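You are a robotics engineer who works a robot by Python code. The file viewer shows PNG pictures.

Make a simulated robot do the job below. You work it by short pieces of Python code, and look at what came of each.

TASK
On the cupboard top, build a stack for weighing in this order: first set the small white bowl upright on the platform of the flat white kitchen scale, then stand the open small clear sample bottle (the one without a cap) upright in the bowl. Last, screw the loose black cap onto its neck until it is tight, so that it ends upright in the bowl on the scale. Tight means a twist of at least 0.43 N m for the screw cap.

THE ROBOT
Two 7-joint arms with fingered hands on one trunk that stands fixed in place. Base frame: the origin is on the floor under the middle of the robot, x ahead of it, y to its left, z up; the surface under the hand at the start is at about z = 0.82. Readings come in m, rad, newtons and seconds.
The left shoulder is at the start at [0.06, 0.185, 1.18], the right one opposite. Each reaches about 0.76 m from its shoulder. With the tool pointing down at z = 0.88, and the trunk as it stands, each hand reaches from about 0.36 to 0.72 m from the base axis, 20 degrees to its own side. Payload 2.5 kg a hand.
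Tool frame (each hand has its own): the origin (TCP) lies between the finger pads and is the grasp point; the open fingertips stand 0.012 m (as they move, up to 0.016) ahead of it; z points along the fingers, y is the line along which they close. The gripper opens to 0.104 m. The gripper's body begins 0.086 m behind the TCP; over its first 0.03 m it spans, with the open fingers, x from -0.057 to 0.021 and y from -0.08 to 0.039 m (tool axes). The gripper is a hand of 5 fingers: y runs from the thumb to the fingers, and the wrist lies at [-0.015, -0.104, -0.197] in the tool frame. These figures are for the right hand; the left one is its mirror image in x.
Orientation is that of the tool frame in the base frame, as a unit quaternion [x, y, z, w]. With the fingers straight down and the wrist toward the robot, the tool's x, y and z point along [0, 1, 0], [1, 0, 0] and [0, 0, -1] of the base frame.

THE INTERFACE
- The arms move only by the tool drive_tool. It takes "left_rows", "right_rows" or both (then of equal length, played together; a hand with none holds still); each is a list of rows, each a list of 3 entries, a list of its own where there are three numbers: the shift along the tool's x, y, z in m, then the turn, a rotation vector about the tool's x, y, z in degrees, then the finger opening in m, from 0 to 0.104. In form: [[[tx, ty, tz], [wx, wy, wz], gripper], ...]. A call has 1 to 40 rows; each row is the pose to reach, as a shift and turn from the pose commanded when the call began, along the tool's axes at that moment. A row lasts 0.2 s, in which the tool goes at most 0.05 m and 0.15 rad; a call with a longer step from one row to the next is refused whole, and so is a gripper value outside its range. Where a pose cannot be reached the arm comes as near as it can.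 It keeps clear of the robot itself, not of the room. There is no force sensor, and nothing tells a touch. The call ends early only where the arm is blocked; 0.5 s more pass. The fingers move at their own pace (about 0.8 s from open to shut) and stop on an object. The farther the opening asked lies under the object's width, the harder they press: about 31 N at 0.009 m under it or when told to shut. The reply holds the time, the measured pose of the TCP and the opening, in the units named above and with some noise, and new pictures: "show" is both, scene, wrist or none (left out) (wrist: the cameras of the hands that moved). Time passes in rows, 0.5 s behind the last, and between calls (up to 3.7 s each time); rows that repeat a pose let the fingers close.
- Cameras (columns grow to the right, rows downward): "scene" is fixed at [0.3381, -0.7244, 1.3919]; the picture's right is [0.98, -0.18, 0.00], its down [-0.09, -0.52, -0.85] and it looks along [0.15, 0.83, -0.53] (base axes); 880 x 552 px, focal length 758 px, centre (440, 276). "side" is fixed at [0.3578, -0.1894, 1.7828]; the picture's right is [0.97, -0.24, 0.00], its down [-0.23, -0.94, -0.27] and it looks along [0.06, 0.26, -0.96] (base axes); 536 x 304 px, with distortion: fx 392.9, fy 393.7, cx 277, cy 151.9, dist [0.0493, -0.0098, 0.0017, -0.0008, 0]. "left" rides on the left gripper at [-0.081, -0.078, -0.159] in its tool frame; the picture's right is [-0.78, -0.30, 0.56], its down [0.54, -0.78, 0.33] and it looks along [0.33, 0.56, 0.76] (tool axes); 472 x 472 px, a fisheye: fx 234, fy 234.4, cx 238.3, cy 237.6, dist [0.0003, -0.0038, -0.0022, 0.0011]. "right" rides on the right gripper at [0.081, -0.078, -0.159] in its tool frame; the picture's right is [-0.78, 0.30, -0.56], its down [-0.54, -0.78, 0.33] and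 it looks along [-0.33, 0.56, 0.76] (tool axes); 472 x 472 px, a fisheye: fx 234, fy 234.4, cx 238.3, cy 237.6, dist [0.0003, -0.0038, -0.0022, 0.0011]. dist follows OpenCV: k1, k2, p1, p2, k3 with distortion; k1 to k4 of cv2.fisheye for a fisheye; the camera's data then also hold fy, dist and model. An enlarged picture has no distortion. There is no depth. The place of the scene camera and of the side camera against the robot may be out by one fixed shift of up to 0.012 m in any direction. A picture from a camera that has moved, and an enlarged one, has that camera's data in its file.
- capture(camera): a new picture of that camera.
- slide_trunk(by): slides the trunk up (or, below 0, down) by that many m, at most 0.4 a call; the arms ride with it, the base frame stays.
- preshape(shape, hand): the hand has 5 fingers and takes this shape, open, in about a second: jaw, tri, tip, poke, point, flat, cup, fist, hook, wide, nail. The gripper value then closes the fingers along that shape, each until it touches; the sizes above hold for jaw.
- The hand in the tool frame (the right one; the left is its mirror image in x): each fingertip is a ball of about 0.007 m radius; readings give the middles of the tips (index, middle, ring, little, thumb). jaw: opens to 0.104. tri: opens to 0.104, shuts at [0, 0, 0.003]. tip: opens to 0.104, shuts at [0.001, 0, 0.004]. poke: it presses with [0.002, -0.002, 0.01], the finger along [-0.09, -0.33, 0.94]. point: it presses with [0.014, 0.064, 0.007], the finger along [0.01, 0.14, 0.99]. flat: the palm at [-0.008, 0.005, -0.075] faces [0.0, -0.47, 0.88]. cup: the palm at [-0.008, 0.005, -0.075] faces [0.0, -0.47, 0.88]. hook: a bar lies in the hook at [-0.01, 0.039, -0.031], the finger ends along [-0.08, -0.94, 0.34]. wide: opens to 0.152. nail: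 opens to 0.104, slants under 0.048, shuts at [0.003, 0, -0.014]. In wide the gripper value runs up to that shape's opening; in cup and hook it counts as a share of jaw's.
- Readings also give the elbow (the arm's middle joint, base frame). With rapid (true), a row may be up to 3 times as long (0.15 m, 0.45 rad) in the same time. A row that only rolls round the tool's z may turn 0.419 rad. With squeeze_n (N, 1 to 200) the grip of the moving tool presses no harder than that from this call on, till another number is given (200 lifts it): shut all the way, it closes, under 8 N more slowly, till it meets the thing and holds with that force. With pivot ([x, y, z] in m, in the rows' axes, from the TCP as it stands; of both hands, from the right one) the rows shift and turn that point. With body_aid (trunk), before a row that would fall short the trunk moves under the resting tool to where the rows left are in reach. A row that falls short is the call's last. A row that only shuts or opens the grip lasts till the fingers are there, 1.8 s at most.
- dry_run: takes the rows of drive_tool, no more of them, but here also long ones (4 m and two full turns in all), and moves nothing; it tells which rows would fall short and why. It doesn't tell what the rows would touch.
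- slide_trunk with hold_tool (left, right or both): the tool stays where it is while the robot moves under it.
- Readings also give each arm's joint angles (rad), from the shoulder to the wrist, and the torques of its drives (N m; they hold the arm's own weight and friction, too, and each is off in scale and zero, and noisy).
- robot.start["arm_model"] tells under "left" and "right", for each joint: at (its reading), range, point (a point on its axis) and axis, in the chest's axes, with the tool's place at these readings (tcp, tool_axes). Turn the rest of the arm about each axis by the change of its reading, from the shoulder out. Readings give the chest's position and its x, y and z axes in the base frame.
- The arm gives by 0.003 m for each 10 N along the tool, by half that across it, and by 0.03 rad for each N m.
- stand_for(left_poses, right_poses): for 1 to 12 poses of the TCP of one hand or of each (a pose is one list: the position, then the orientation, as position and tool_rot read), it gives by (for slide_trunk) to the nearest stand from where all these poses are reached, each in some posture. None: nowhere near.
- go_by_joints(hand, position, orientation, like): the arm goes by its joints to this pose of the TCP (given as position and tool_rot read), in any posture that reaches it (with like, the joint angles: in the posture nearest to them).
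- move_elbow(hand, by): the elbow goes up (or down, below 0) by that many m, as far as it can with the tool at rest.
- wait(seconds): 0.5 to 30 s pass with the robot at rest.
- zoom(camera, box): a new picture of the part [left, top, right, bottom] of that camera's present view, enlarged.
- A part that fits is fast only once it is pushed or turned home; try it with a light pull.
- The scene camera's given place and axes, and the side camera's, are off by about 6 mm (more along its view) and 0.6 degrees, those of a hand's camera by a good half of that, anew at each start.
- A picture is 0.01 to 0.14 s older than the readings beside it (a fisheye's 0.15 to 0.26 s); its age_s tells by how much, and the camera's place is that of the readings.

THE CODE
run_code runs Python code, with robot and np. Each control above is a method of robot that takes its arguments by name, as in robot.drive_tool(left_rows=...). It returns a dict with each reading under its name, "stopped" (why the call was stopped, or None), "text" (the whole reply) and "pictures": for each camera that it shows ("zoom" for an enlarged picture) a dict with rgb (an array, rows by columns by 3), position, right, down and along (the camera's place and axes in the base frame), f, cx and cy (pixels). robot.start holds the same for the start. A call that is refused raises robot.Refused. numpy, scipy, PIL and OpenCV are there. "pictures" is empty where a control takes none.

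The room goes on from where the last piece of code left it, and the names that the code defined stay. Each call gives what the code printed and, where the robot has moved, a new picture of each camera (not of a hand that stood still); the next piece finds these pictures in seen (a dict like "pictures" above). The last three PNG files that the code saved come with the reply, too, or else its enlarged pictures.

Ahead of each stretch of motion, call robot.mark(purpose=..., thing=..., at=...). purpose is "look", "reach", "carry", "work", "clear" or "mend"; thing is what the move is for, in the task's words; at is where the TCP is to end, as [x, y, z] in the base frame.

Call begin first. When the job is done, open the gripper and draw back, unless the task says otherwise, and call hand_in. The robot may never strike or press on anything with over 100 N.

Request:
begin()

```text
The code runs in /workdir/runs/start0.
time: 0.0
left_position: [0.4095, 0.2015, 1.1517]
left_tool_rot: [0.708, 0.706, 0.0, 0.002]
left_gripper_width: 0.1036
left_shape: jaw
left_fingertips: [[-0.0064, 0.0577, 0.0034], [0.0118, 0.0583, 0.0039], [0.0282, 0.0597, -0.0002], [0.0427, 0.0574, -0.0191], [0.0, -0.0583, 0.0021]]
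left_joint angles: [1.391, 0.901, -0.607, 2.1, 1.257, -2.011, 0.887]
left_joint torques: [10.22, 0.09, 3.45, -0.57, -0.69, 0.42, 0.01]
left_elbow: [0.236, 0.3894, 1.1655]
right_position: [0.4798, -0.155, 1.0577]
right_tool_rot: [0.707, 0.707, 0.0, 0.0]
right_gripper_width: 0.1036
right_shape: jaw
right_fingertips: [[0.0065, 0.057, 0.0028], [-0.0113, 0.0592, 0.0041], [-0.0284, 0.0591, -0.0005], [-0.0429, 0.0571, -0.0191], [0.0003, -0.0589, 0.0023]]
right_joint angles: [1.274, 0.796, -0.908, 1.983, -2.168, 1.712, -2.215]
right_joint torques: [12.0, 0.66, 6.56, 0.54, -0.4, -0.58, -0.05]
right_elbow: [0.2532, -0.3666, 1.1326]
trunk travel left (down, up): [-0.575, 0.365]
chest position: [0.0012, 0.0009, 1.1801]
chest axes: [[1.0, 0.0, 0.0], [0.0, 1.0, 0.0], [0.0, 0.0, 1.0]]
at 0 s; pictures: scene, right, left, side
```

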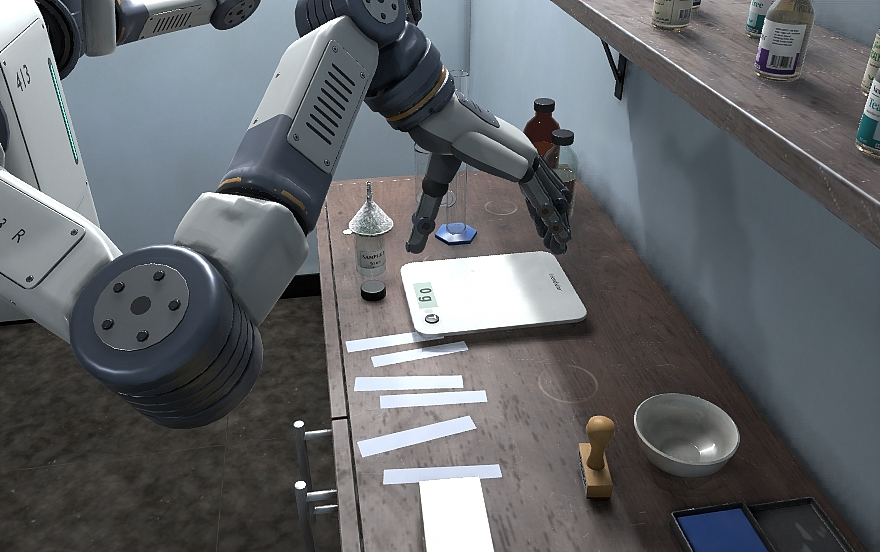

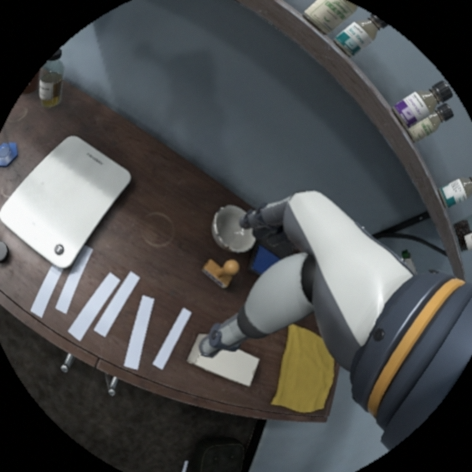

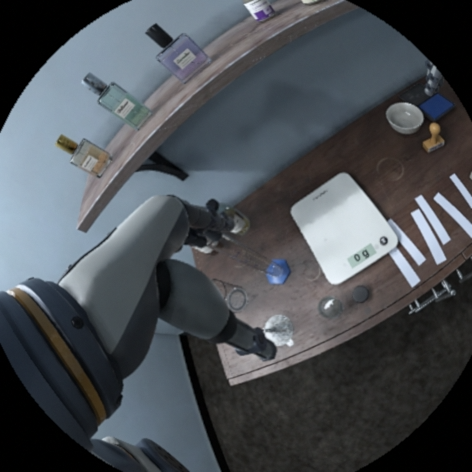

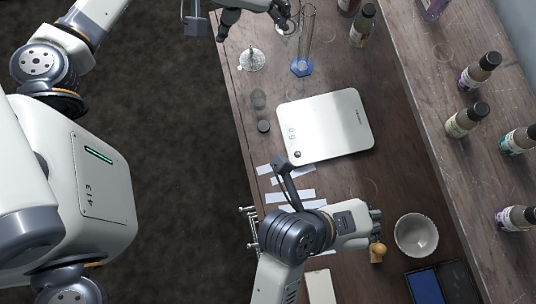

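```python
print(robot.start.keys())
for k,v in robot.start['pictures'].items():
    print(k,{a:(b if a!='rgb' else b.shape) for a,b in v.items()})
print(robot.start['arm_model'])
z1=robot.zoom(camera='scene',box=[320,170,460,310])
z2=robot.zoom(camera='scene',box=[610,370,770,500])
z3=robot.zoom(camera='side',box=[225,60,315,150])
print(z1['text'])
```

```text
dict_keys(['stopped', 'text', 'time', 'left_position', 'left_tool_rot', 'left_gripper_width', 'left_shape', 'left_fingertips', 'left_joint angles', 'left_joint torques', 'left_elbow', 'right_position', 'right_tool_rot', 'right_gripper_width', 'right_shape', 'right_fingertips', 'right_joint angles', 'right_joint torques', 'right_elbow', 'trunk travel left (down, up)', 'chest position', 'chest axes', 'pictures', 'arm_model'])
scene {'position': array([ 0.3381, -0.7244,  1.3919]), 'right': array([ 0.9845, -0.1754,  0.    ]), 'down': array([-0.0933, -0.5238, -0.8467]), 'along': array([ 0.1485,  0.8336, -0.5321]), 'f': 758.3, 'cx': 440.0, 'cy': 276.0, 'age_s': 0.082, 'rgb': (552, 880, 3)}
right {'position': array([ 0.4005, -0.074 ,  1.2158]), 'right': array([ 0.2962, -0.7762,  0.5565]), 'down': array([-0.7763, -0.535 , -0.3331]), 'along': array([ 0.5564, -0.3334, -0.7612]), 'f': 234.0, 'cx': 238.3, 'cy': 237.6, 'fy': 234.4, 'dist': array([ 0.0003, -0.0038, -0.0022,  0.0011]), 'model': 'fisheye', 'age_s': 0.157, 'rgb': (472, 472, 3)}
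left {'position': array([0.3304, 0.1207, 1.3097]), 'right': array([-0.2971, -0.7767, -0.5553]), 'down': array([-0.7753,  0.5357, -0.3343]), 'along': array([ 0.5572,  0.3312, -0.7614]), 'f': 234.0, 'cx': 238.3, 'cy': 237.6, 'fy': 234.4, 'dist': array([ 0.0003, -0.0038, -0.0022,  0.0011]), 'model': 'fisheye', 'age_s': 0.232, 'rgb': (472, 472, 3)}
side {'position': array([ 0.3578, -0.1894,  1.7828]), 'right': array([ 0.9708, -0.2398,  0.    ]), 'down': array([-0.2311, -0.9358, -0.2661]), 'along': array([ 0.0638,  0.2583, -0.964 ]), 'f': 392.9, 'cx': 277.0, 'cy': 151.9, 'fy': 393.7, 'dist': array([ 0.0493, -0.0098,  0.0017, -0.0008,  0.    ]), 'model': 'radial', 'age_s': 0.087, 'rgb': (304, 536, 3)}
{'left': {'at': [1.39103, 0.90094, -0.60703, 2.09893, 1.25699, -2.0101, 0.88715], 'range': [[-1.15192, 2.96706], [-0.40143, 2.56563], [-2.56563, 2.56563], [0.03491, 2.51327], [-2.86234, 2.86234], [-2.00713, 2.00713], [-3.00197, 3.00197]], 'point': [[0.06, 0.1262, 0.0], [0.06, 0.185, 0.0], [0.1095, 0.2485, -0.009], [0.2367, 0.3896, -0.0154], [0.2697, 0.3412, 0.047], [0.3049, 0.2173, 0.1681], [0.3381, 0.2172, 0.1242]], 'axis': [[0.0, -1.0, 0.0], [0.1788, 0.0, 0.9839], [-0.6108, -0.7839, 0.111], [0.5315, -0.5099, -0.6764], [-0.1991, 0.701, -0.6849], [-0.6191, -0.6317, -0.4666], [-0.6029, 0.0016, 0.7978]], 'slides': [False, False, False, False, False, False, False], 'tcp': [0.4096, 0.2019, -0.029], 'tool_axes': [[0.0008, 1.0, -0.0013], [1.0, -0.0008, 0.0013], [0.0013, -0.0013, -1.0]]}, 'right': {'at': [1.27461, 0.79622, -0.90827, 1.98304, -2.167, 1.71164, -2.21535], 'range': [[-1.15192, 2.96706], [-0.40143, 2.56563], [-2.56563, 2.56563], [0.03491, 2.51327], [-2.86234, 2.86234], [-2.00713, 2.00713], [-3.00197, 3.00197]], 'point': [[0.06, -0.1262, 0.0], [0.06, -0.185, 0.0], [0.1142, -0.2429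, -0.0165], [0.255, -0.367, -0.0467], [0.3055, -0.3098, -0.0079], [0.3745, -0.1698, 0.0752], [0.4076, -0.1698, 0.0313]], 'axis': [[0.0, -1.0, 0.0], [-0.292, 0.0, -0.9564], [0.6689, -0.7148, -0.2042], [-0.1903, -0.4302, 0.8825], [0.3903, 0.7916, 0.4701], [-0.6386, 0.6006, -0.4812], [0.6019, 0.0001, -0.7986]], 'slides': [False, False, False, False, False, False, False], 'tcp': [0.4789, -0.1548, -0.122], 'tool_axes': [[-0.0003, 1.0, 0.0], [1.0, 0.0003, 0.0001], [0.0001, 0.0, -1.0]]}}
3.94 times; it has an f, cx and cy of its own
at 0 s; pictures: 002_zoom.png, 003_zoom.png, 004_zoom.png
```

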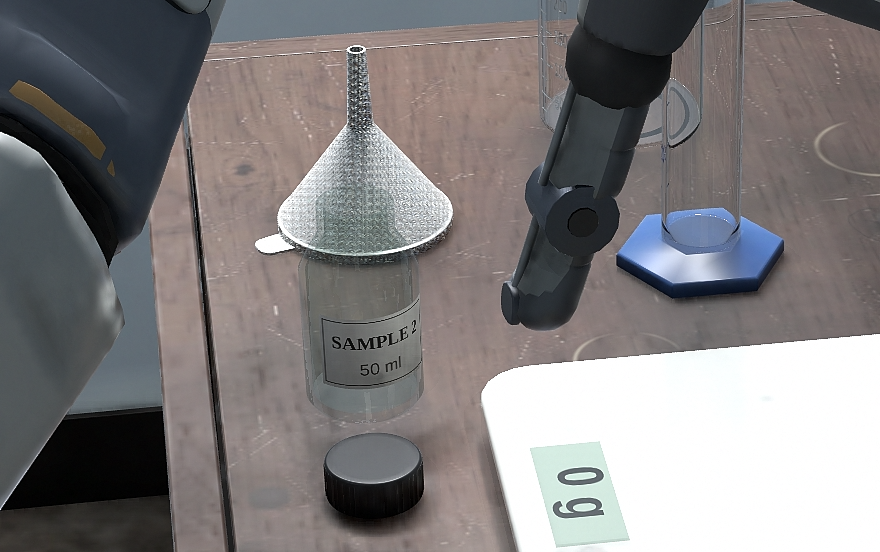

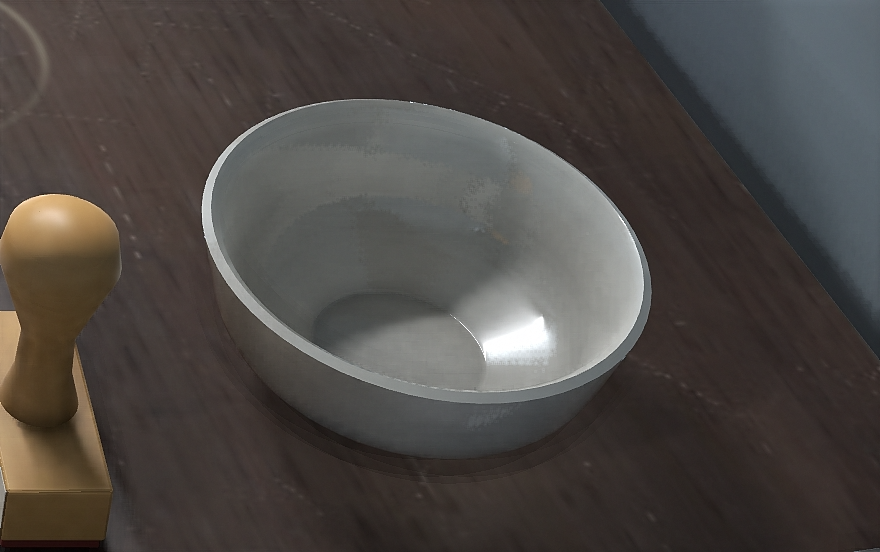

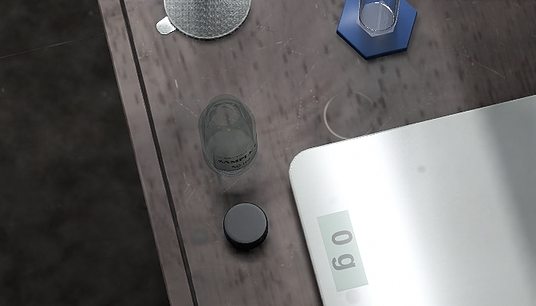

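```python
import cv2, numpy as np
from PIL import Image
from scipy.spatial.transform import Rotation as R
def ray(p,u,v):
    m=p.get('model'); f=p['f']; fy=p.get('fy',f)
    if m=='fisheye':
        K=np.array([[f,0,p['cx']],[0,fy,p['cy']],[0,0,1]])
        x,y=cv2.fisheye.undistortPoints(np.array([[[u,v]]],float),K,np.array(p['dist'],float))[0,0]
    elif m=='radial':
        K=np.array([[f,0,p['cx']],[0,fy,p['cy']],[0,0,1]])
        x,y=cv2.undistortPoints(np.array([[[u,v]]],float),K,np.array(p['dist'],float))[0,0]
    else:
        x,y=(u-p['cx'])/f,(v-p['cy'])/fy
    d=np.array(p['along'])+x*np.array(p['right'])+y*np.array(p['down'])
    return np.array(p['position'],float),d/np.linalg.norm(d)
def onz(p,u,v,z):
    o,d=ray(p,u,v); return o+d*(z-o[2])/d[2]
def tri(*rs):
    A=np.zeros((3,3));b=np.zeros(3)
    for o,d in rs:
        M=np.eye(3)-np.outer(d,d);A+=M;b+=M@o
    x=np.linalg.solve(A,b)
    return x,[float(np.linalg.norm(np.cross(x-o,d))) for o,d in rs]
def proj(p,X):
    X=np.atleast_2d(X)-p['position']
    c=np.stack([X@p['right'],X@p['down'],X@p['along']],1)
    m=p.get('model'); f=p['f']; fy=p.get('fy',f)
    K=np.array([[f,0,p['cx']],[0,fy,p['cy']],[0,0,1]],float)
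    if m=='fisheye':
        return cv2.fisheye.projectPoints(c[None].astype(float),np.zeros(3),np.zeros(3),K,np.array(p['dist'],float))[0][0]
    if m=='radial':
        return cv2.projectPoints(c.astype(float),np.zeros(3),np.zeros(3),K,np.array(p['dist'],float))[0][:,0]
    return np.stack([p['cx']+f*c[:,0]/c[:,2],p['cy']+fy*c[:,1]/c[:,2]],1)
def Z(cam,box):
    return robot.zoom(camera=cam,box=box)['pictures']['zoom']
S0=robot.start['pictures']
za=Z('scene',[330,215,410,305])
zb=Z('side',[235,82,285,140])
zc=Z('left',[305,270,385,330])
for z in (za,zb,zc): print({a:(b if a!='rgb' else b.shape) for a,b in z.items()})
```

```text
{'position': array([ 0.3381, -0.7244,  1.3919]), 'right': array([ 0.9845, -0.1754,  0.    ]), 'down': array([-0.0933, -0.5238, -0.8467]), 'along': array([ 0.1485,  0.8336, -0.5321]), 'f': 4650.9, 'cx': 869.3, 'cy': 374.1, 'age_s': 0.082, 'rgb': (552, 880, 3)}
{'position': array([ 0.3578, -0.1894,  1.7828]), 'right': array([ 0.9708, -0.2398,  0.    ]), 'down': array([-0.2311, -0.9358, -0.2661]), 'along': array([ 0.0638,  0.2583, -0.964 ]), 'f': 2080.2, 'cx': 357.8, 'cy': 369.0, 'age_s': 0.087, 'rgb': (306, 536, 3)}
{'position': array([0.3304, 0.1207, 1.3097]), 'right': array([-0.2971, -0.7767, -0.5553]), 'down': array([-0.7753,  0.5357, -0.3343]), 'along': array([ 0.5572,  0.3312, -0.7614]), 'f': 981.6, 'cx': -289.7, 'cy': -73.6, 'age_s': 0.232, 'rgb': (472, 472, 3)}
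at 0 s; pictures: 005_zoom.png, 006_zoom.png, 007_zoom.png
```

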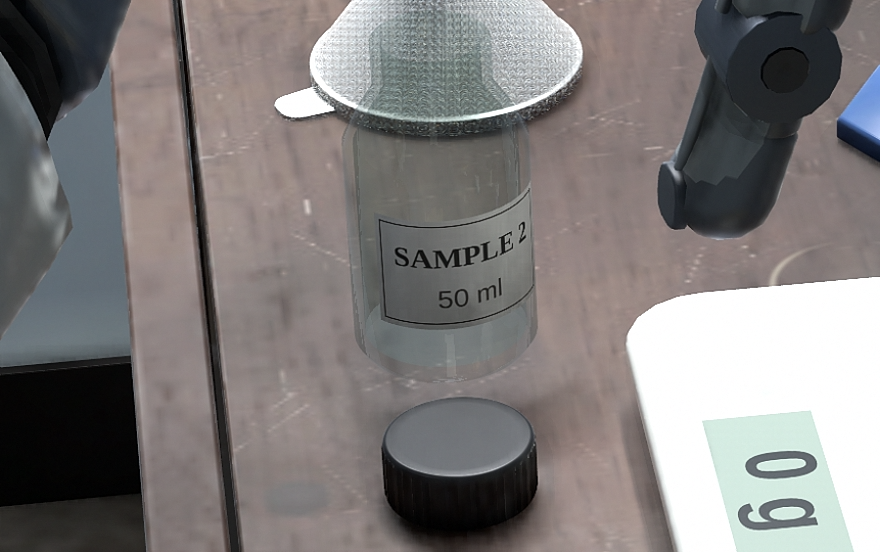

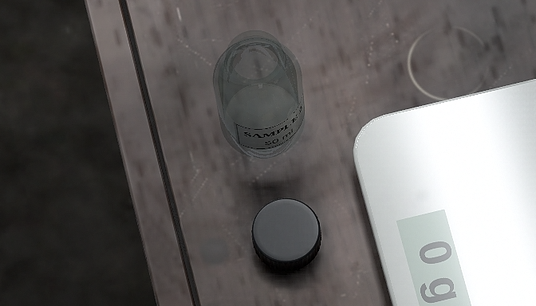

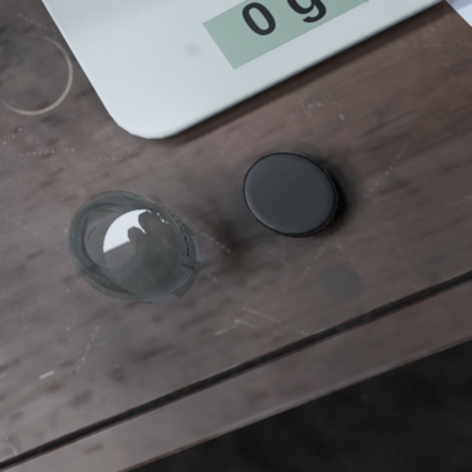

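```python
print(tri(ray(za,459,436),ray(zb,286,230),ray(zc,289,194)))
print(tri(ray(za,459,436),ray(zb,286,230)))
print(tri(ray(za,459,436),ray(zc,289,194)))
print(tri(ray(zb,286,230),ray(zc,289,194)))
zd=Z('scene',[390,230,600,350])
ze=Z('side',[268,80,388,172])
zf=Z('left',[280,165,410,295])
```

```text
(array([0.40032163, 0.13247435, 0.84110454]), [0.0019510471523855198, 0.006084510618430814, 0.004602101377587127])
(array([0.40192282, 0.14081328, 0.83361236]), [0.0017554647986916703, 0.001755464798691699])
(array([0.39870429, 0.12838684, 0.84154627]), [0.0005752790285230011, 0.0005752790285228474])
(array([0.39860312, 0.12906543, 0.86363441]), [0.0037847083638686534, 0.0037847083638685693])
at 0 s; pictures: 008_zoom.png, 009_zoom.png, 010_zoom.png
```

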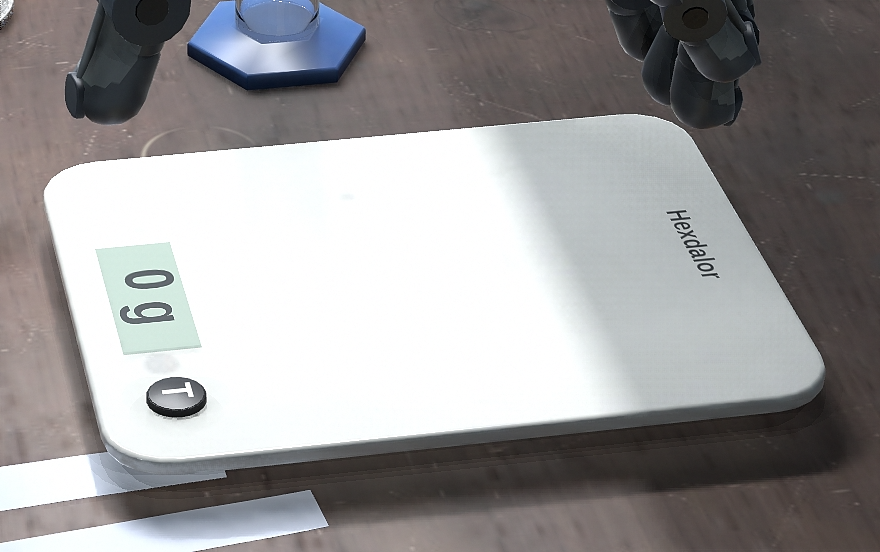

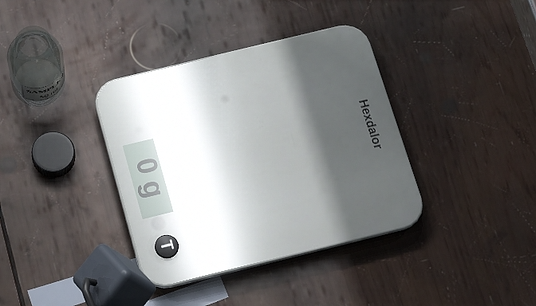

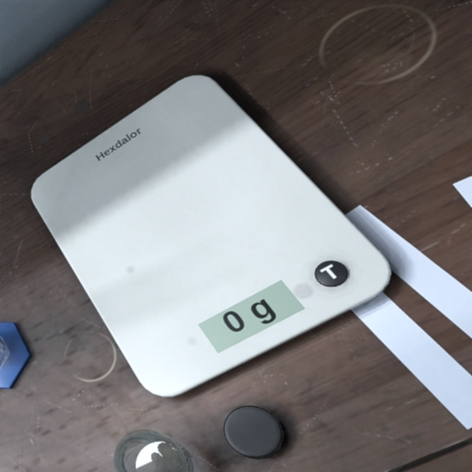

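```python
zg=Z('right',[0,125,150,275])
zh=Z('right',[190,195,290,295])
zi=Z('side',[365,200,460,275])
```

```text
at 0 s; pictures: 011_zoom.png, 012_zoom.png, 013_zoom.png
```

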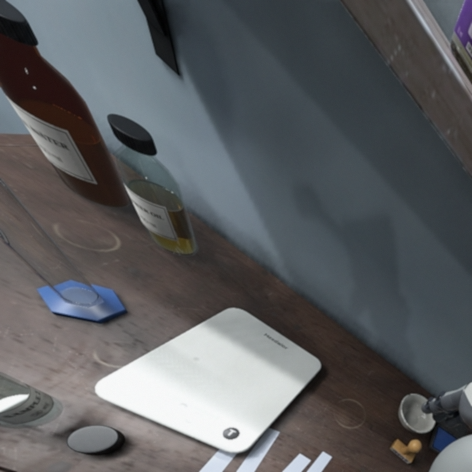

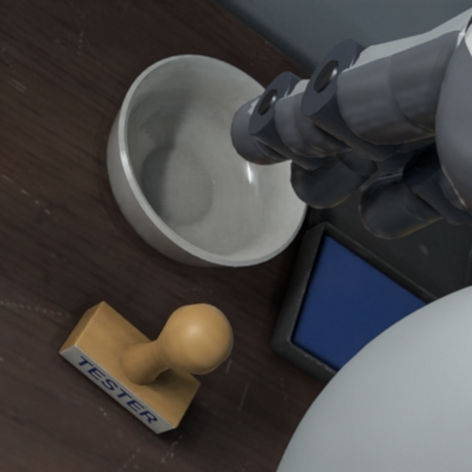

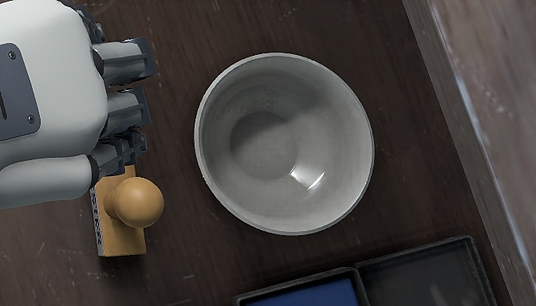

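```python
zj=Z('scene',[335,325,625,510])
zk=Z('right',[20,235,210,385])
zl=Z('left',[375,85,472,295])
```

```text
at 0 s; pictures: 014_zoom.png, 015_zoom.png, 016_zoom.png
```

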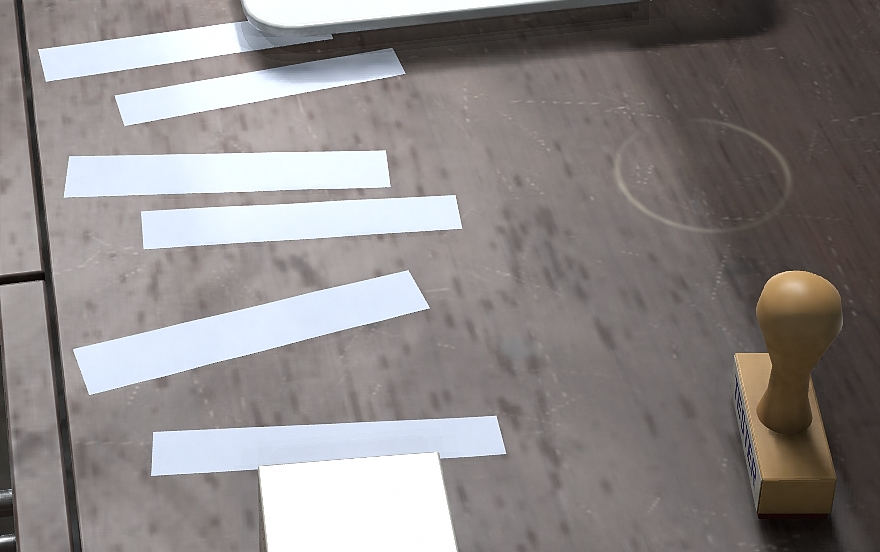

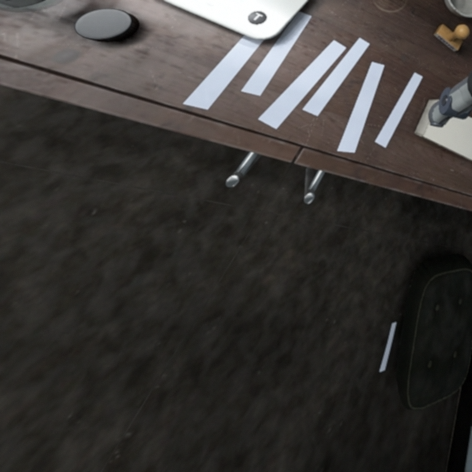

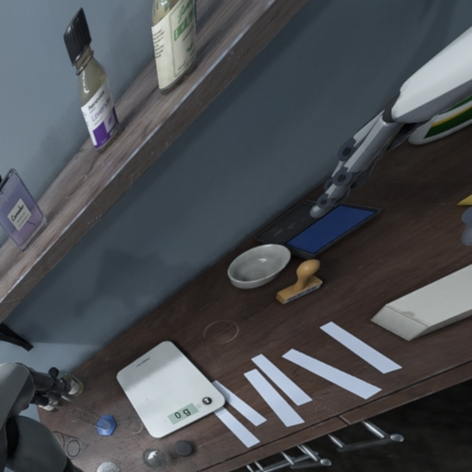

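```python
from scipy.optimize import least_squares
obs=[]
def add(name,*a):
    for cam,p,u,v in a: obs.append((name,cam,p,u,v))
add('T',('scene',zd,176,393),('side',ze,167,245),('left',zf,331,272),('right',zg,231,433),('right',zk,257,17))
add('dA',('scene',zd,96,249),('side',ze,122,146),('left',zf,218,353))
add('dB',('scene',zd,170,242),('side',ze,153,139),('left',zf,198,324))
add('dC',('scene',zd,201,347),('side',ze,173,211),('left',zf,283,279))
add('dD',('scene',zd,124,354),('side',ze,142,219),('left',zf,305,308))
add('speck',('scene',zd,347,197),('side',ze,225,99),('left',zf,130,270),('right',zg,196,359))
add('cap',('scene',za,459,436),('side',zb,286,230),('left',zc,289,194),('right',zg,94,439),('right',zk,103,24))
add('knob',('scene',zj,799,313),('side',zi,139,202),('right',zh,197,339),('left',zl,309,268))
sj={'1nL':(38,49),'1nR':(46,81),'2nL':(115,96),'2nR':(125,126),'2fL':(392,48),'2fR':(405,74),'3nL':(69,156),'3nR':(64,197),'3fL':(386,150),'3fR':(390,187),'4nL':(141,211),'4nR':(143,249),'4fL':(456,195),'4fR':(462,229),'5nL':(73,349),'5nR':(90,394),'5fL':(409,270),'5fR':(429,308),'6nL':(153,432),'6nR':(151,476),'6fL':(497,416),'6fR':(507,454)}
sk={'1nL':(183,104),'1nR':(208,109),'2nL':(241,91),'2nR':(260,95),'2fL':(300,12),'2fR':(311,16),'3nL':(258,119),'3nR':(276,128),'3fL':(334,40),'3fR':(346,47),'4nL':(303,109),'4nR':(317,115),'4fL':(360,37),'4fR':(369,43),'5nL':(337,151),'5nR':(355,152),'5fL':(372,62),'5fR':(384,64),'6nL':(375,142),'6nR':(387,147),'6fL':(415,72),'6fR':(423,76)}
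sl={'1nL':(249,447),'1nR':(260,441),'2nL':(256,426),'2nR':(267,420),'2fR':(217,380),'3nL':(287,427),'3nR':(305,421),'3fL':(243,374),'3fR':(256,369),'4nL':(298,405),'4nR':(312,399),'4fL':(251,359),'4fR':(262,354),'5nL':(365,399),'5nR':(382,389),'5fL':(282,356),'5fR':(292,349),'6nL':(384,373),'6nR':(402,367),'6fL':(320,327),'6fR':(331,321)}
for k in sj:
    add('s'+k,('scene',zj,*sj[k]),('right',zk,*sk[k]))
    if k in sl: add('s'+k,('left',zl,*sl[k]))
cams=['scene','side','left','right']
CAL={c:np.zeros(6) for c in cams}
def corr(p,cam,c=None):
    c=CAL[cam] if c is None else c
    M=np.stack([p['right'],p['down'],p['along']],1)
    U,_,Vt=np.linalg.svd(M);M=U@Vt
    M2=M@R.from_rotvec(c[3:]).as_matrix()
    q=dict(p);q['position']=np.array(p['position'])+M@c[:3];q['right'],q['down'],q['along']=M2.T
    return q
def bundle(obs,verbose=True):
    names=sorted(set(o[0] for o in obs))
    X0=np.array([tri(*[ray(o[2],o[3],o[4]) for o in obs if o[0]==n])[0] for n in names])
    loc=[]
    for n,cam,p,u,v in obs:
        o,d=ray(p,u,v);M=np.stack([p['right'],p['down'],p['along']],1);U,_,Vt=np.linalg.svd(M);M=U@Vt
        loc.append((names.index(n),cams.index(cam),o,M,M.T@d))
    sig={'scene':0.0005,'side':0.0007,'left':0.0015,'right':0.0015}
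    def res(x):
        C=x[:24].reshape(4,6);zt=x[24];X=x[25:].reshape(-1,3);r=[]
        Rs=[R.from_rotvec(c[3:]).as_matrix() for c in C]
        for i,j,o,M,dl in loc:
            d=M@Rs[j]@dl;oo=o+M@C[j,:3];w=X[i]-oo
            r+=list(np.cross(w/np.linalg.norm(w),d)/sig[cams[j]])
        for j,c in enumerate(cams):
            sp,sa=(0.007,np.radians(0.45)) if j<2 else (0.0025,np.radians(0.3))
            r+=list(C[j,:3]/sp)+list(C[j,3:]/sa)
        for i,n in enumerate(names):
            if n[0]=='s' and n[1].isdigit(): r.append((X[i,2]-zt)/0.0004)
        return np.array(r)
    s=least_squares(res,np.r_[np.zeros(24),0.82,X0.ravel()],loss='soft_l1',x_scale=0.001)
    C=s.x[:24].reshape(4,6)
    P={n:s.x[25+3*i:28+3*i] for i,n in enumerate(names)}
    if verbose:
        print('cost',s.cost,'zt',s.x[24]);
        for j,c in enumerate(cams): print(c,np.round(C[j,:3]*1000,1),np.round(np.degrees(C[j,3:]),2))
        for n in names:
            if not(n[0]=='s' and n[1].isdigit()): print(n,np.round(P[n],4))
    return {c:C[j] for j,c in enumerate(cams)},P,s
CAL,P,s=bundle(obs)
```

```text
cost 30.927531882207237 zt 0.8204325568324117
scene [5.8 2.8 7.9] [-0.13 -0.31 -0.19]
side [-0.8  7.5 -2.1] [-0.16 -0.04  0.23]
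left [-1.   0.6  1.3] [-0.15 -0.12 -0.03]
right [ 1.3  0.9 -1.1] [-0.09 -0.02  0.55]
T [0.4645 0.036  0.8404]
cap [0.3998 0.1309 0.8334]
dA [0.4522 0.121  0.8381]
dB [0.4762 0.1208 0.8383]
dC [0.476  0.0606 0.8388]
dD [0.4524 0.061  0.8387]
knob [ 0.581  -0.2296  0.884 ]
speck [0.5379 0.1391 0.8374]
at 0 s; pictures: none, as the robot has not moved
```

```python
z2p=z2['pictures']['zoom'];z1p=z1['pictures']['zoom']
def fitcircle(sets,x0,fixz=None):
    rs=[ray(corr(p,c),u,v) for c,p,pts in sets for u,v in pts]
    def f(x):
        z=x[2] if fixz is None else fixz
        out=[]
        for o,d in rs:
            q=o+d*(z-o[2])/d[2]; out.append(np.hypot(q[0]-x[0],q[1]-x[1])-x[3])
        return out
    s=least_squares(f,x0,x_scale=0.001); return np.round(s.x,4),np.round(np.std(s.fun),5)
rim=[('scene',z2p,[(202,210),(230,142),(300,105),(370,98),(450,110),(550,150),(620,209),(651,290),(626,355),(560,392),(480,404),(400,392),(300,350),(235,291)]),
('side',zi,[(194,140),(215,83),(280,52),(340,77),(374,150),(350,210),(290,235),(225,205)]),
('right',zh,[(119,130),(140,75),(188,55),(240,72),(235,266),(170,240),(135,190),(290,240)])]
print('rim',fitcircle(rim,[0.65,-0.2,0.86,0.05]))
print('rim2',fitcircle(rim[:2],[0.65,-0.2,0.86,0.05]))
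bot=[('scene',z2p,[(314,330),(335,301),(380,292),(440,306),(475,335),(486,365)]),('side',zi,[(230,145),(262,112),(297,147),(265,180)])]
print('bottom',fitcircle(bot,[0.65,-0.2,0.83,0.02]))
print('cap',fitcircle([('scene',za,[(384,437),(459,397),(535,436),(459,477)]),('side',zb,[(252,230),(286,198),(320,230),(286,262)]),('left',zc,[(244,186),(280,153),(334,200),(297,234)])],[0.4,0.13,0.835,0.016]))
for u,v in [(45,190),(70,166),(640,114),(688,130),(822,360),(790,397),(150,460),(104,435)]:
    print(np.round(onz(corr(zd,'scene'),u,v,0.838),4))
def draw(p,cam,circles,name,scale=1):
    im=np.ascontiguousarray(p['rgb']).copy();q=corr(p,cam)
    if scale!=1: im=cv2.resize(im,None,fx=scale,fy=scale,interpolation=cv2.INTER_CUBIC)
    t=np.linspace(0,2*np.pi,48)
    for x,y,z,r in circles:
        uv=proj(q,np.stack([x+r*np.cos(t),y+r*np.sin(t),z+0*t],1))
        for a in uv: cv2.circle(im,(int(round((a[0]+.5)*scale-.5)),int(round((a[1]+.5)*scale-.5))),1,(255,0,0),-1)
    Image.fromarray(im).save(name)
zm=Z('scene',[340,195,400,290])
im=zm['rgb'].astype(float);im=np.clip((im-60)*1.6,0,255).astype(np.uint8);Image.fromarray(im).save('a.png')
Image.fromarray(np.clip(cv2.resize(zb['rgb'][10:180,170:350],None,fx=4,fy=4,interpolation=cv2.INTER_CUBIC)*2.2-40,0,255).astype(np.uint8)).save('b.png')
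```

```text
rim (array([ 0.675 , -0.2192,  0.8629,  0.0499]), np.float64(0.00061))
rim2 (array([ 0.6753, -0.2193,  0.863 ,  0.0499]), np.float64(0.00041))
bottom (array([ 0.6755, -0.2193,  0.8284,  0.0195]), np.float64(0.00049))
cap (array([0.4001, 0.1311, 0.8333, 0.0162]), np.float64(0.00019))
[0.441  0.1593 0.838 ]
[0.451  0.1729 0.838 ]
[0.6465 0.1738 0.838 ]
[0.6595 0.1608 0.838 ]
[0.6593 0.0232 0.838 ]
[0.6437 0.0065 0.838 ]
[0.4522 0.0078 0.838 ]
[0.4408 0.022  0.838 ]
at 0 s; pictures: a.png, b.png
```

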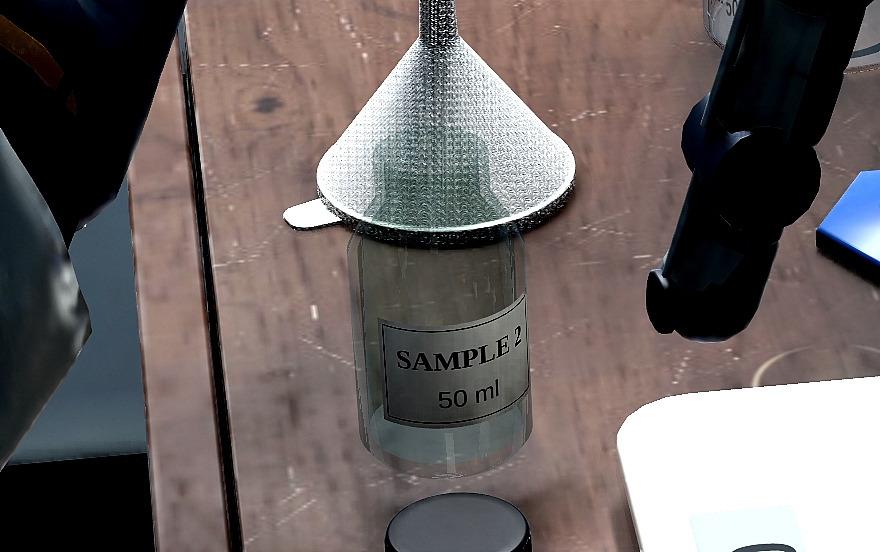

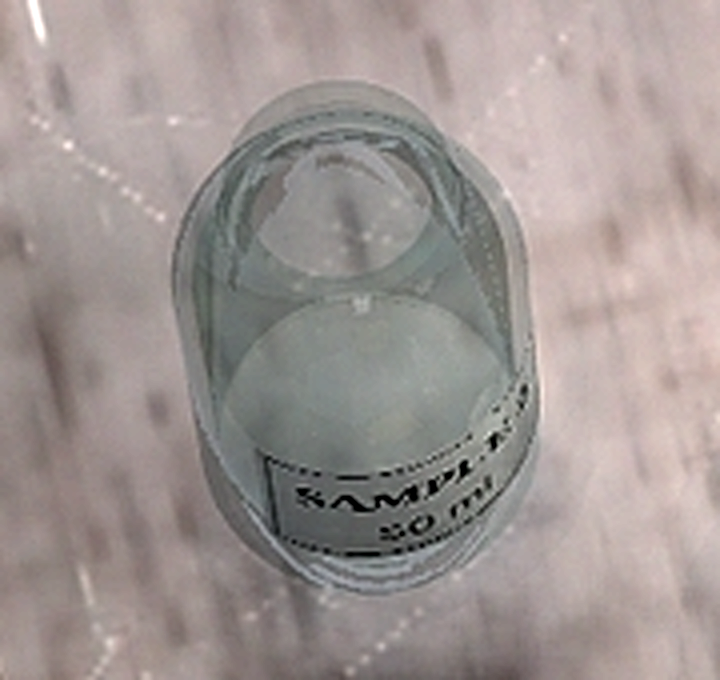

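```python
def tang(sets,x0):
    rs=[ray(corr(p,c),u,v) for c,p,pts in sets for u,v in pts]
    def f(x):
        return [abs((x[0]-o[0])*d[1]-(x[1]-o[1])*d[0])/np.hypot(d[0],d[1])-x[2] for o,d in rs]
    s=least_squares(f,x0,x_scale=0.001);return np.round(s.x,4),np.round(s.fun,4)
print(tang([('scene',za,[(343,160),(355,335),(530,150),(538,325)]),('side',zb,[(213,85),(220,125),(301.7,75),(305,110)]),('left',zc,[(135,194),(170,209),(100,293),(135,302)])],[0.4,0.18,0.02]))
bx,by=0.4017,0.1835
cs=[(bx,by,0.822,0.0195),(bx,by,0.878,0.0198),(bx,by,0.90,0.013)]
draw(zm,'scene',cs,'a.png');draw(zb,'side',cs,'b.png',2);draw(zc,'left',cs,'c.png',2)
```

```text
(array([0.4028, 0.1942, 0.021 ]), array([-0.    ,  0.    , -0.0001, -0.    ,  0.0001,  0.0001, -0.0001,
        0.0004, -0.0009,  0.0007, -0.0006,  0.0003]))
at 0 s; pictures: a.png, b.png, c.png
```

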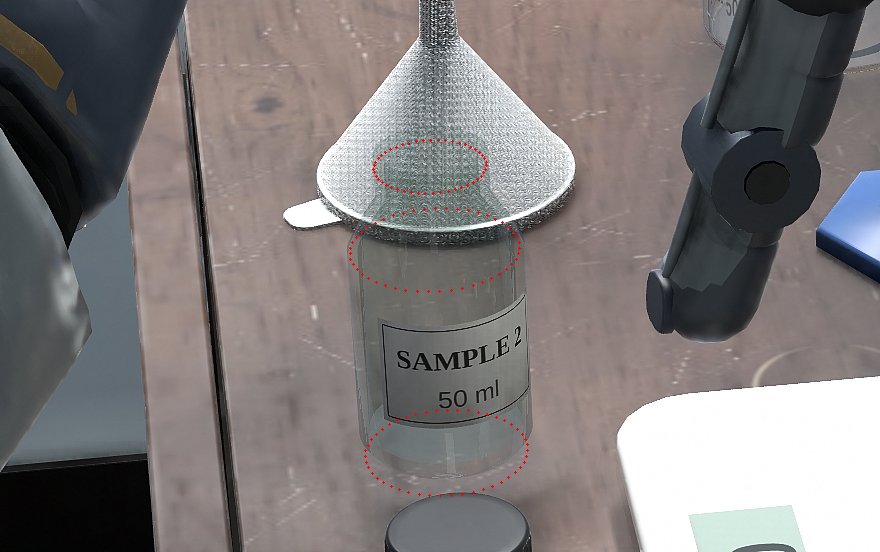

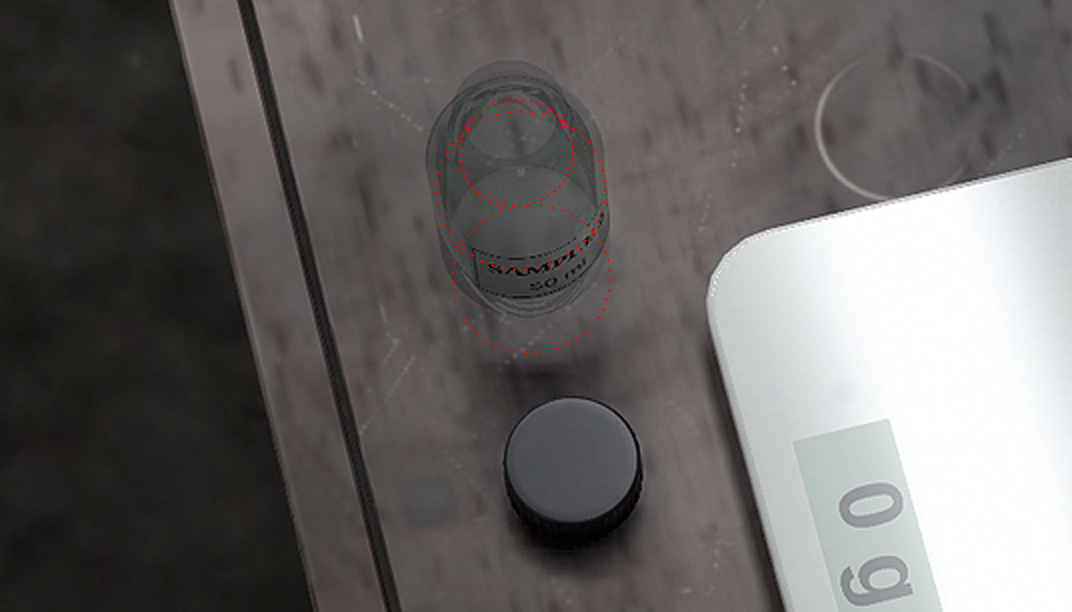

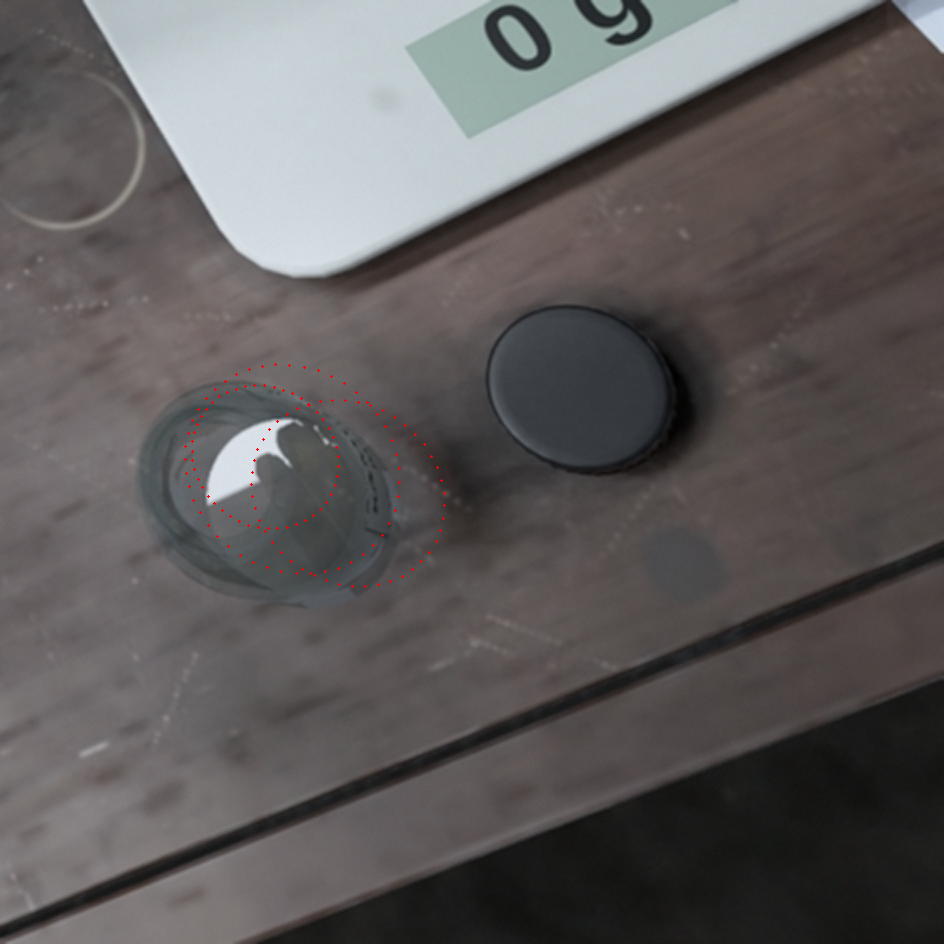

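```python
bx,by=0.4028,0.1935
cs=[(bx,by,0.824,0.021),(bx,by,0.874,0.021),(bx,by,0.897,0.0138)]
draw(zm,'scene',cs,'a.png');draw(zb,'side',cs,'b.png',2)
Image.fromarray(cv2.resize(S0['side']['rgb'],None,fx=2.5,fy=2.5,interpolation=cv2.INTER_CUBIC)).save('c.png')
sc=corr(S0['scene'],'scene');sd=corr(S0['side'],'side');lf=corr(S0['left'],'left');rt=corr(S0['right'],'right')
print('funnel tip',tri(ray(corr(z1p,'scene'),357,49),ray(sd,251,48)))
print('funnel base',onz(corr(z1p,'scene'),365,212,0.826),onz(corr(z1p,'scene'),452,212,0.826))
print('cyl base',onz(corr(z1p,'scene'),701,232,0.83),onz(sd,302,66,0.83))
print('cyl top',tri(ray(sc,458,72),ray(sd,309,9)))
print('oil cap',tri(ray(sc,563,133),ray(sd,368,9)))
print('wall line',onz(sc,620,250,.82),onz(sc,860,535,.82),onz(sc,780,440,.82))
# shelf front top edge: intersection of planes
def plane(p,a,b):
    o,d1=ray(p,*a);_,d2=ray(p,*b);n=np.cross(d1,d2);return n/np.linalg.norm(n),o
n1,o1=plane(sc,(572,0),(880,196));n2,o2=plane(sd,(384,0),(497,250))
for y in(-0.3,0,0.3):
    A=np.array([n1,n2,[0,1,0]]);print('shelf',np.linalg.solve(A,[n1@o1,n2@o2,y]))
```

```text
funnel tip (array([0.41472653, 0.31518036, 0.89855013]), [0.00013050747568095868, 0.0001305074756810794])
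funnel base [0.41454065 0.3199793  0.826     ] [0.44825385 0.3141898  0.826     ]
cyl base [0.54028056 0.27440963 0.83      ] [0.53930751 0.26979103 0.83      ]
cyl top (array([0.53983448, 0.27271648, 1.07177687]), [0.00019559294960584398, 0.00019559294960618356])
oil cap (array([0.7082179 , 0.3129384 , 0.95743823]), [0.0015141645659848234, 0.0015141645659850914])
wall line [0.76997114 0.18770002 0.82      ] [ 0.79672112 -0.3356348   0.82      ] [ 0.79043932 -0.21273813  0.82      ]
shelf [ 0.67164563 -0.3         1.18319137]
shelf [0.65054507 0.         1.18934223]
shelf [0.62944451 0.3        1.19549308]
at 0 s; pictures: a.png, b.png, c.png
```

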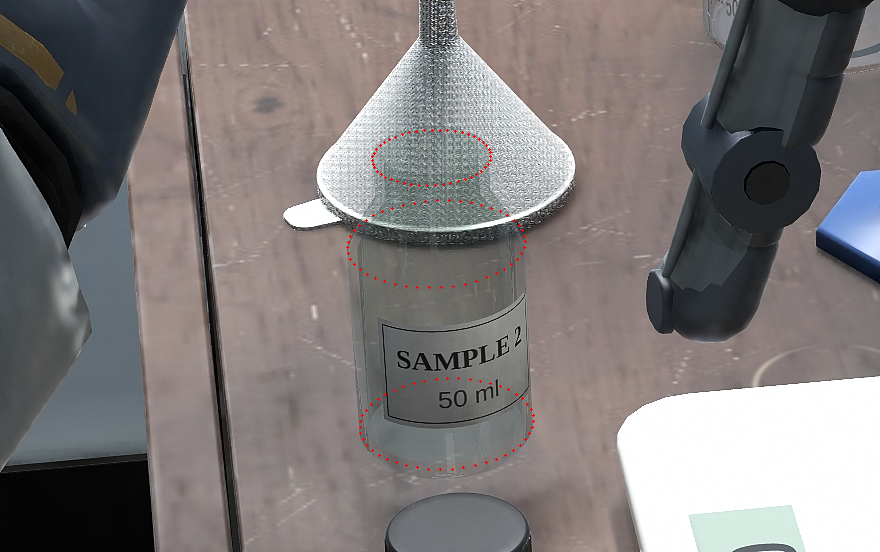

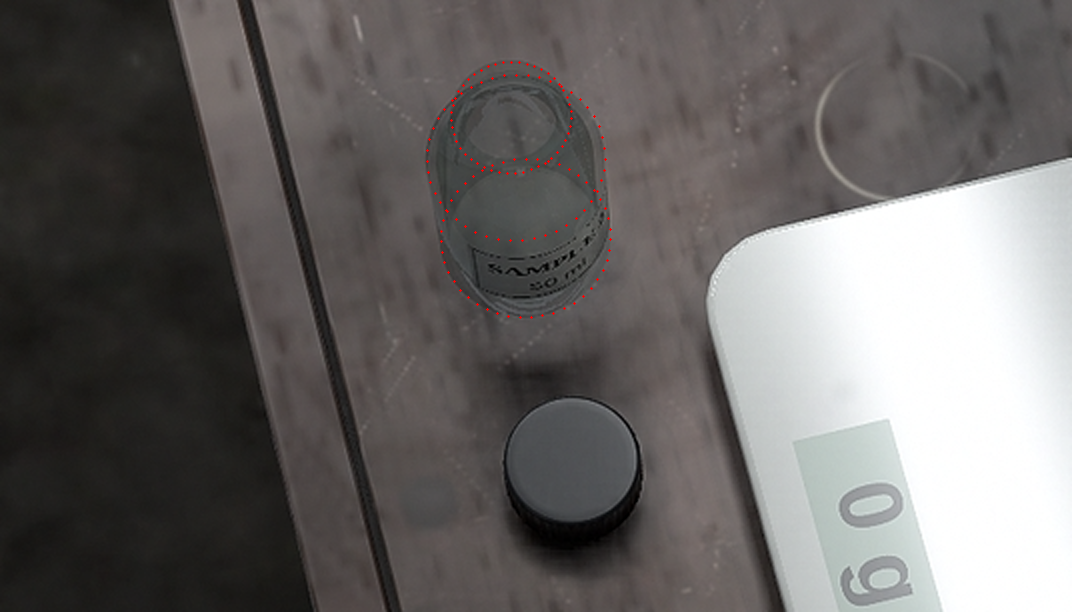

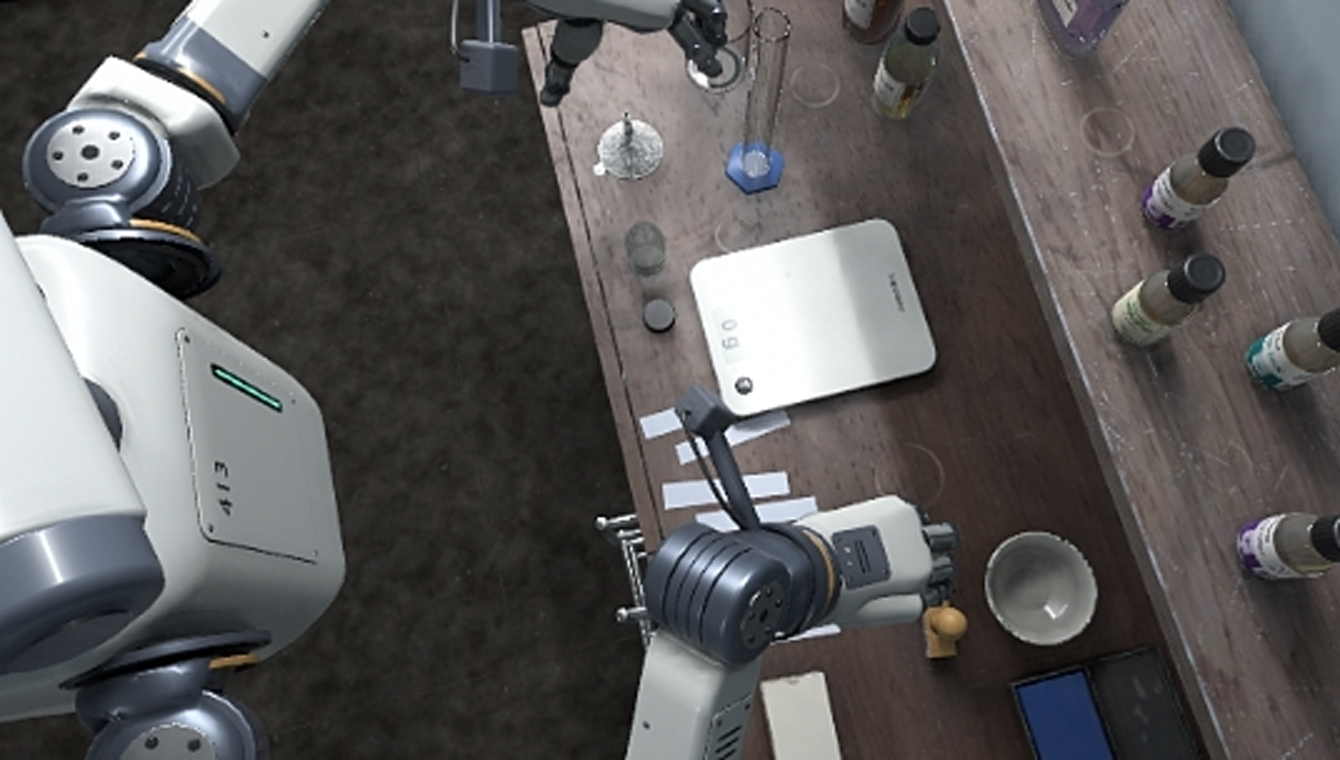

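```python
zh1=Z('scene',[340,20,620,270])
zh2=Z('side',[235,150,400,280])
zh3=Z('scene',[540,0,880,260])
```

```text
at 0 s; pictures: 018_zoom.png, 019_zoom.png, 020_zoom.png
```

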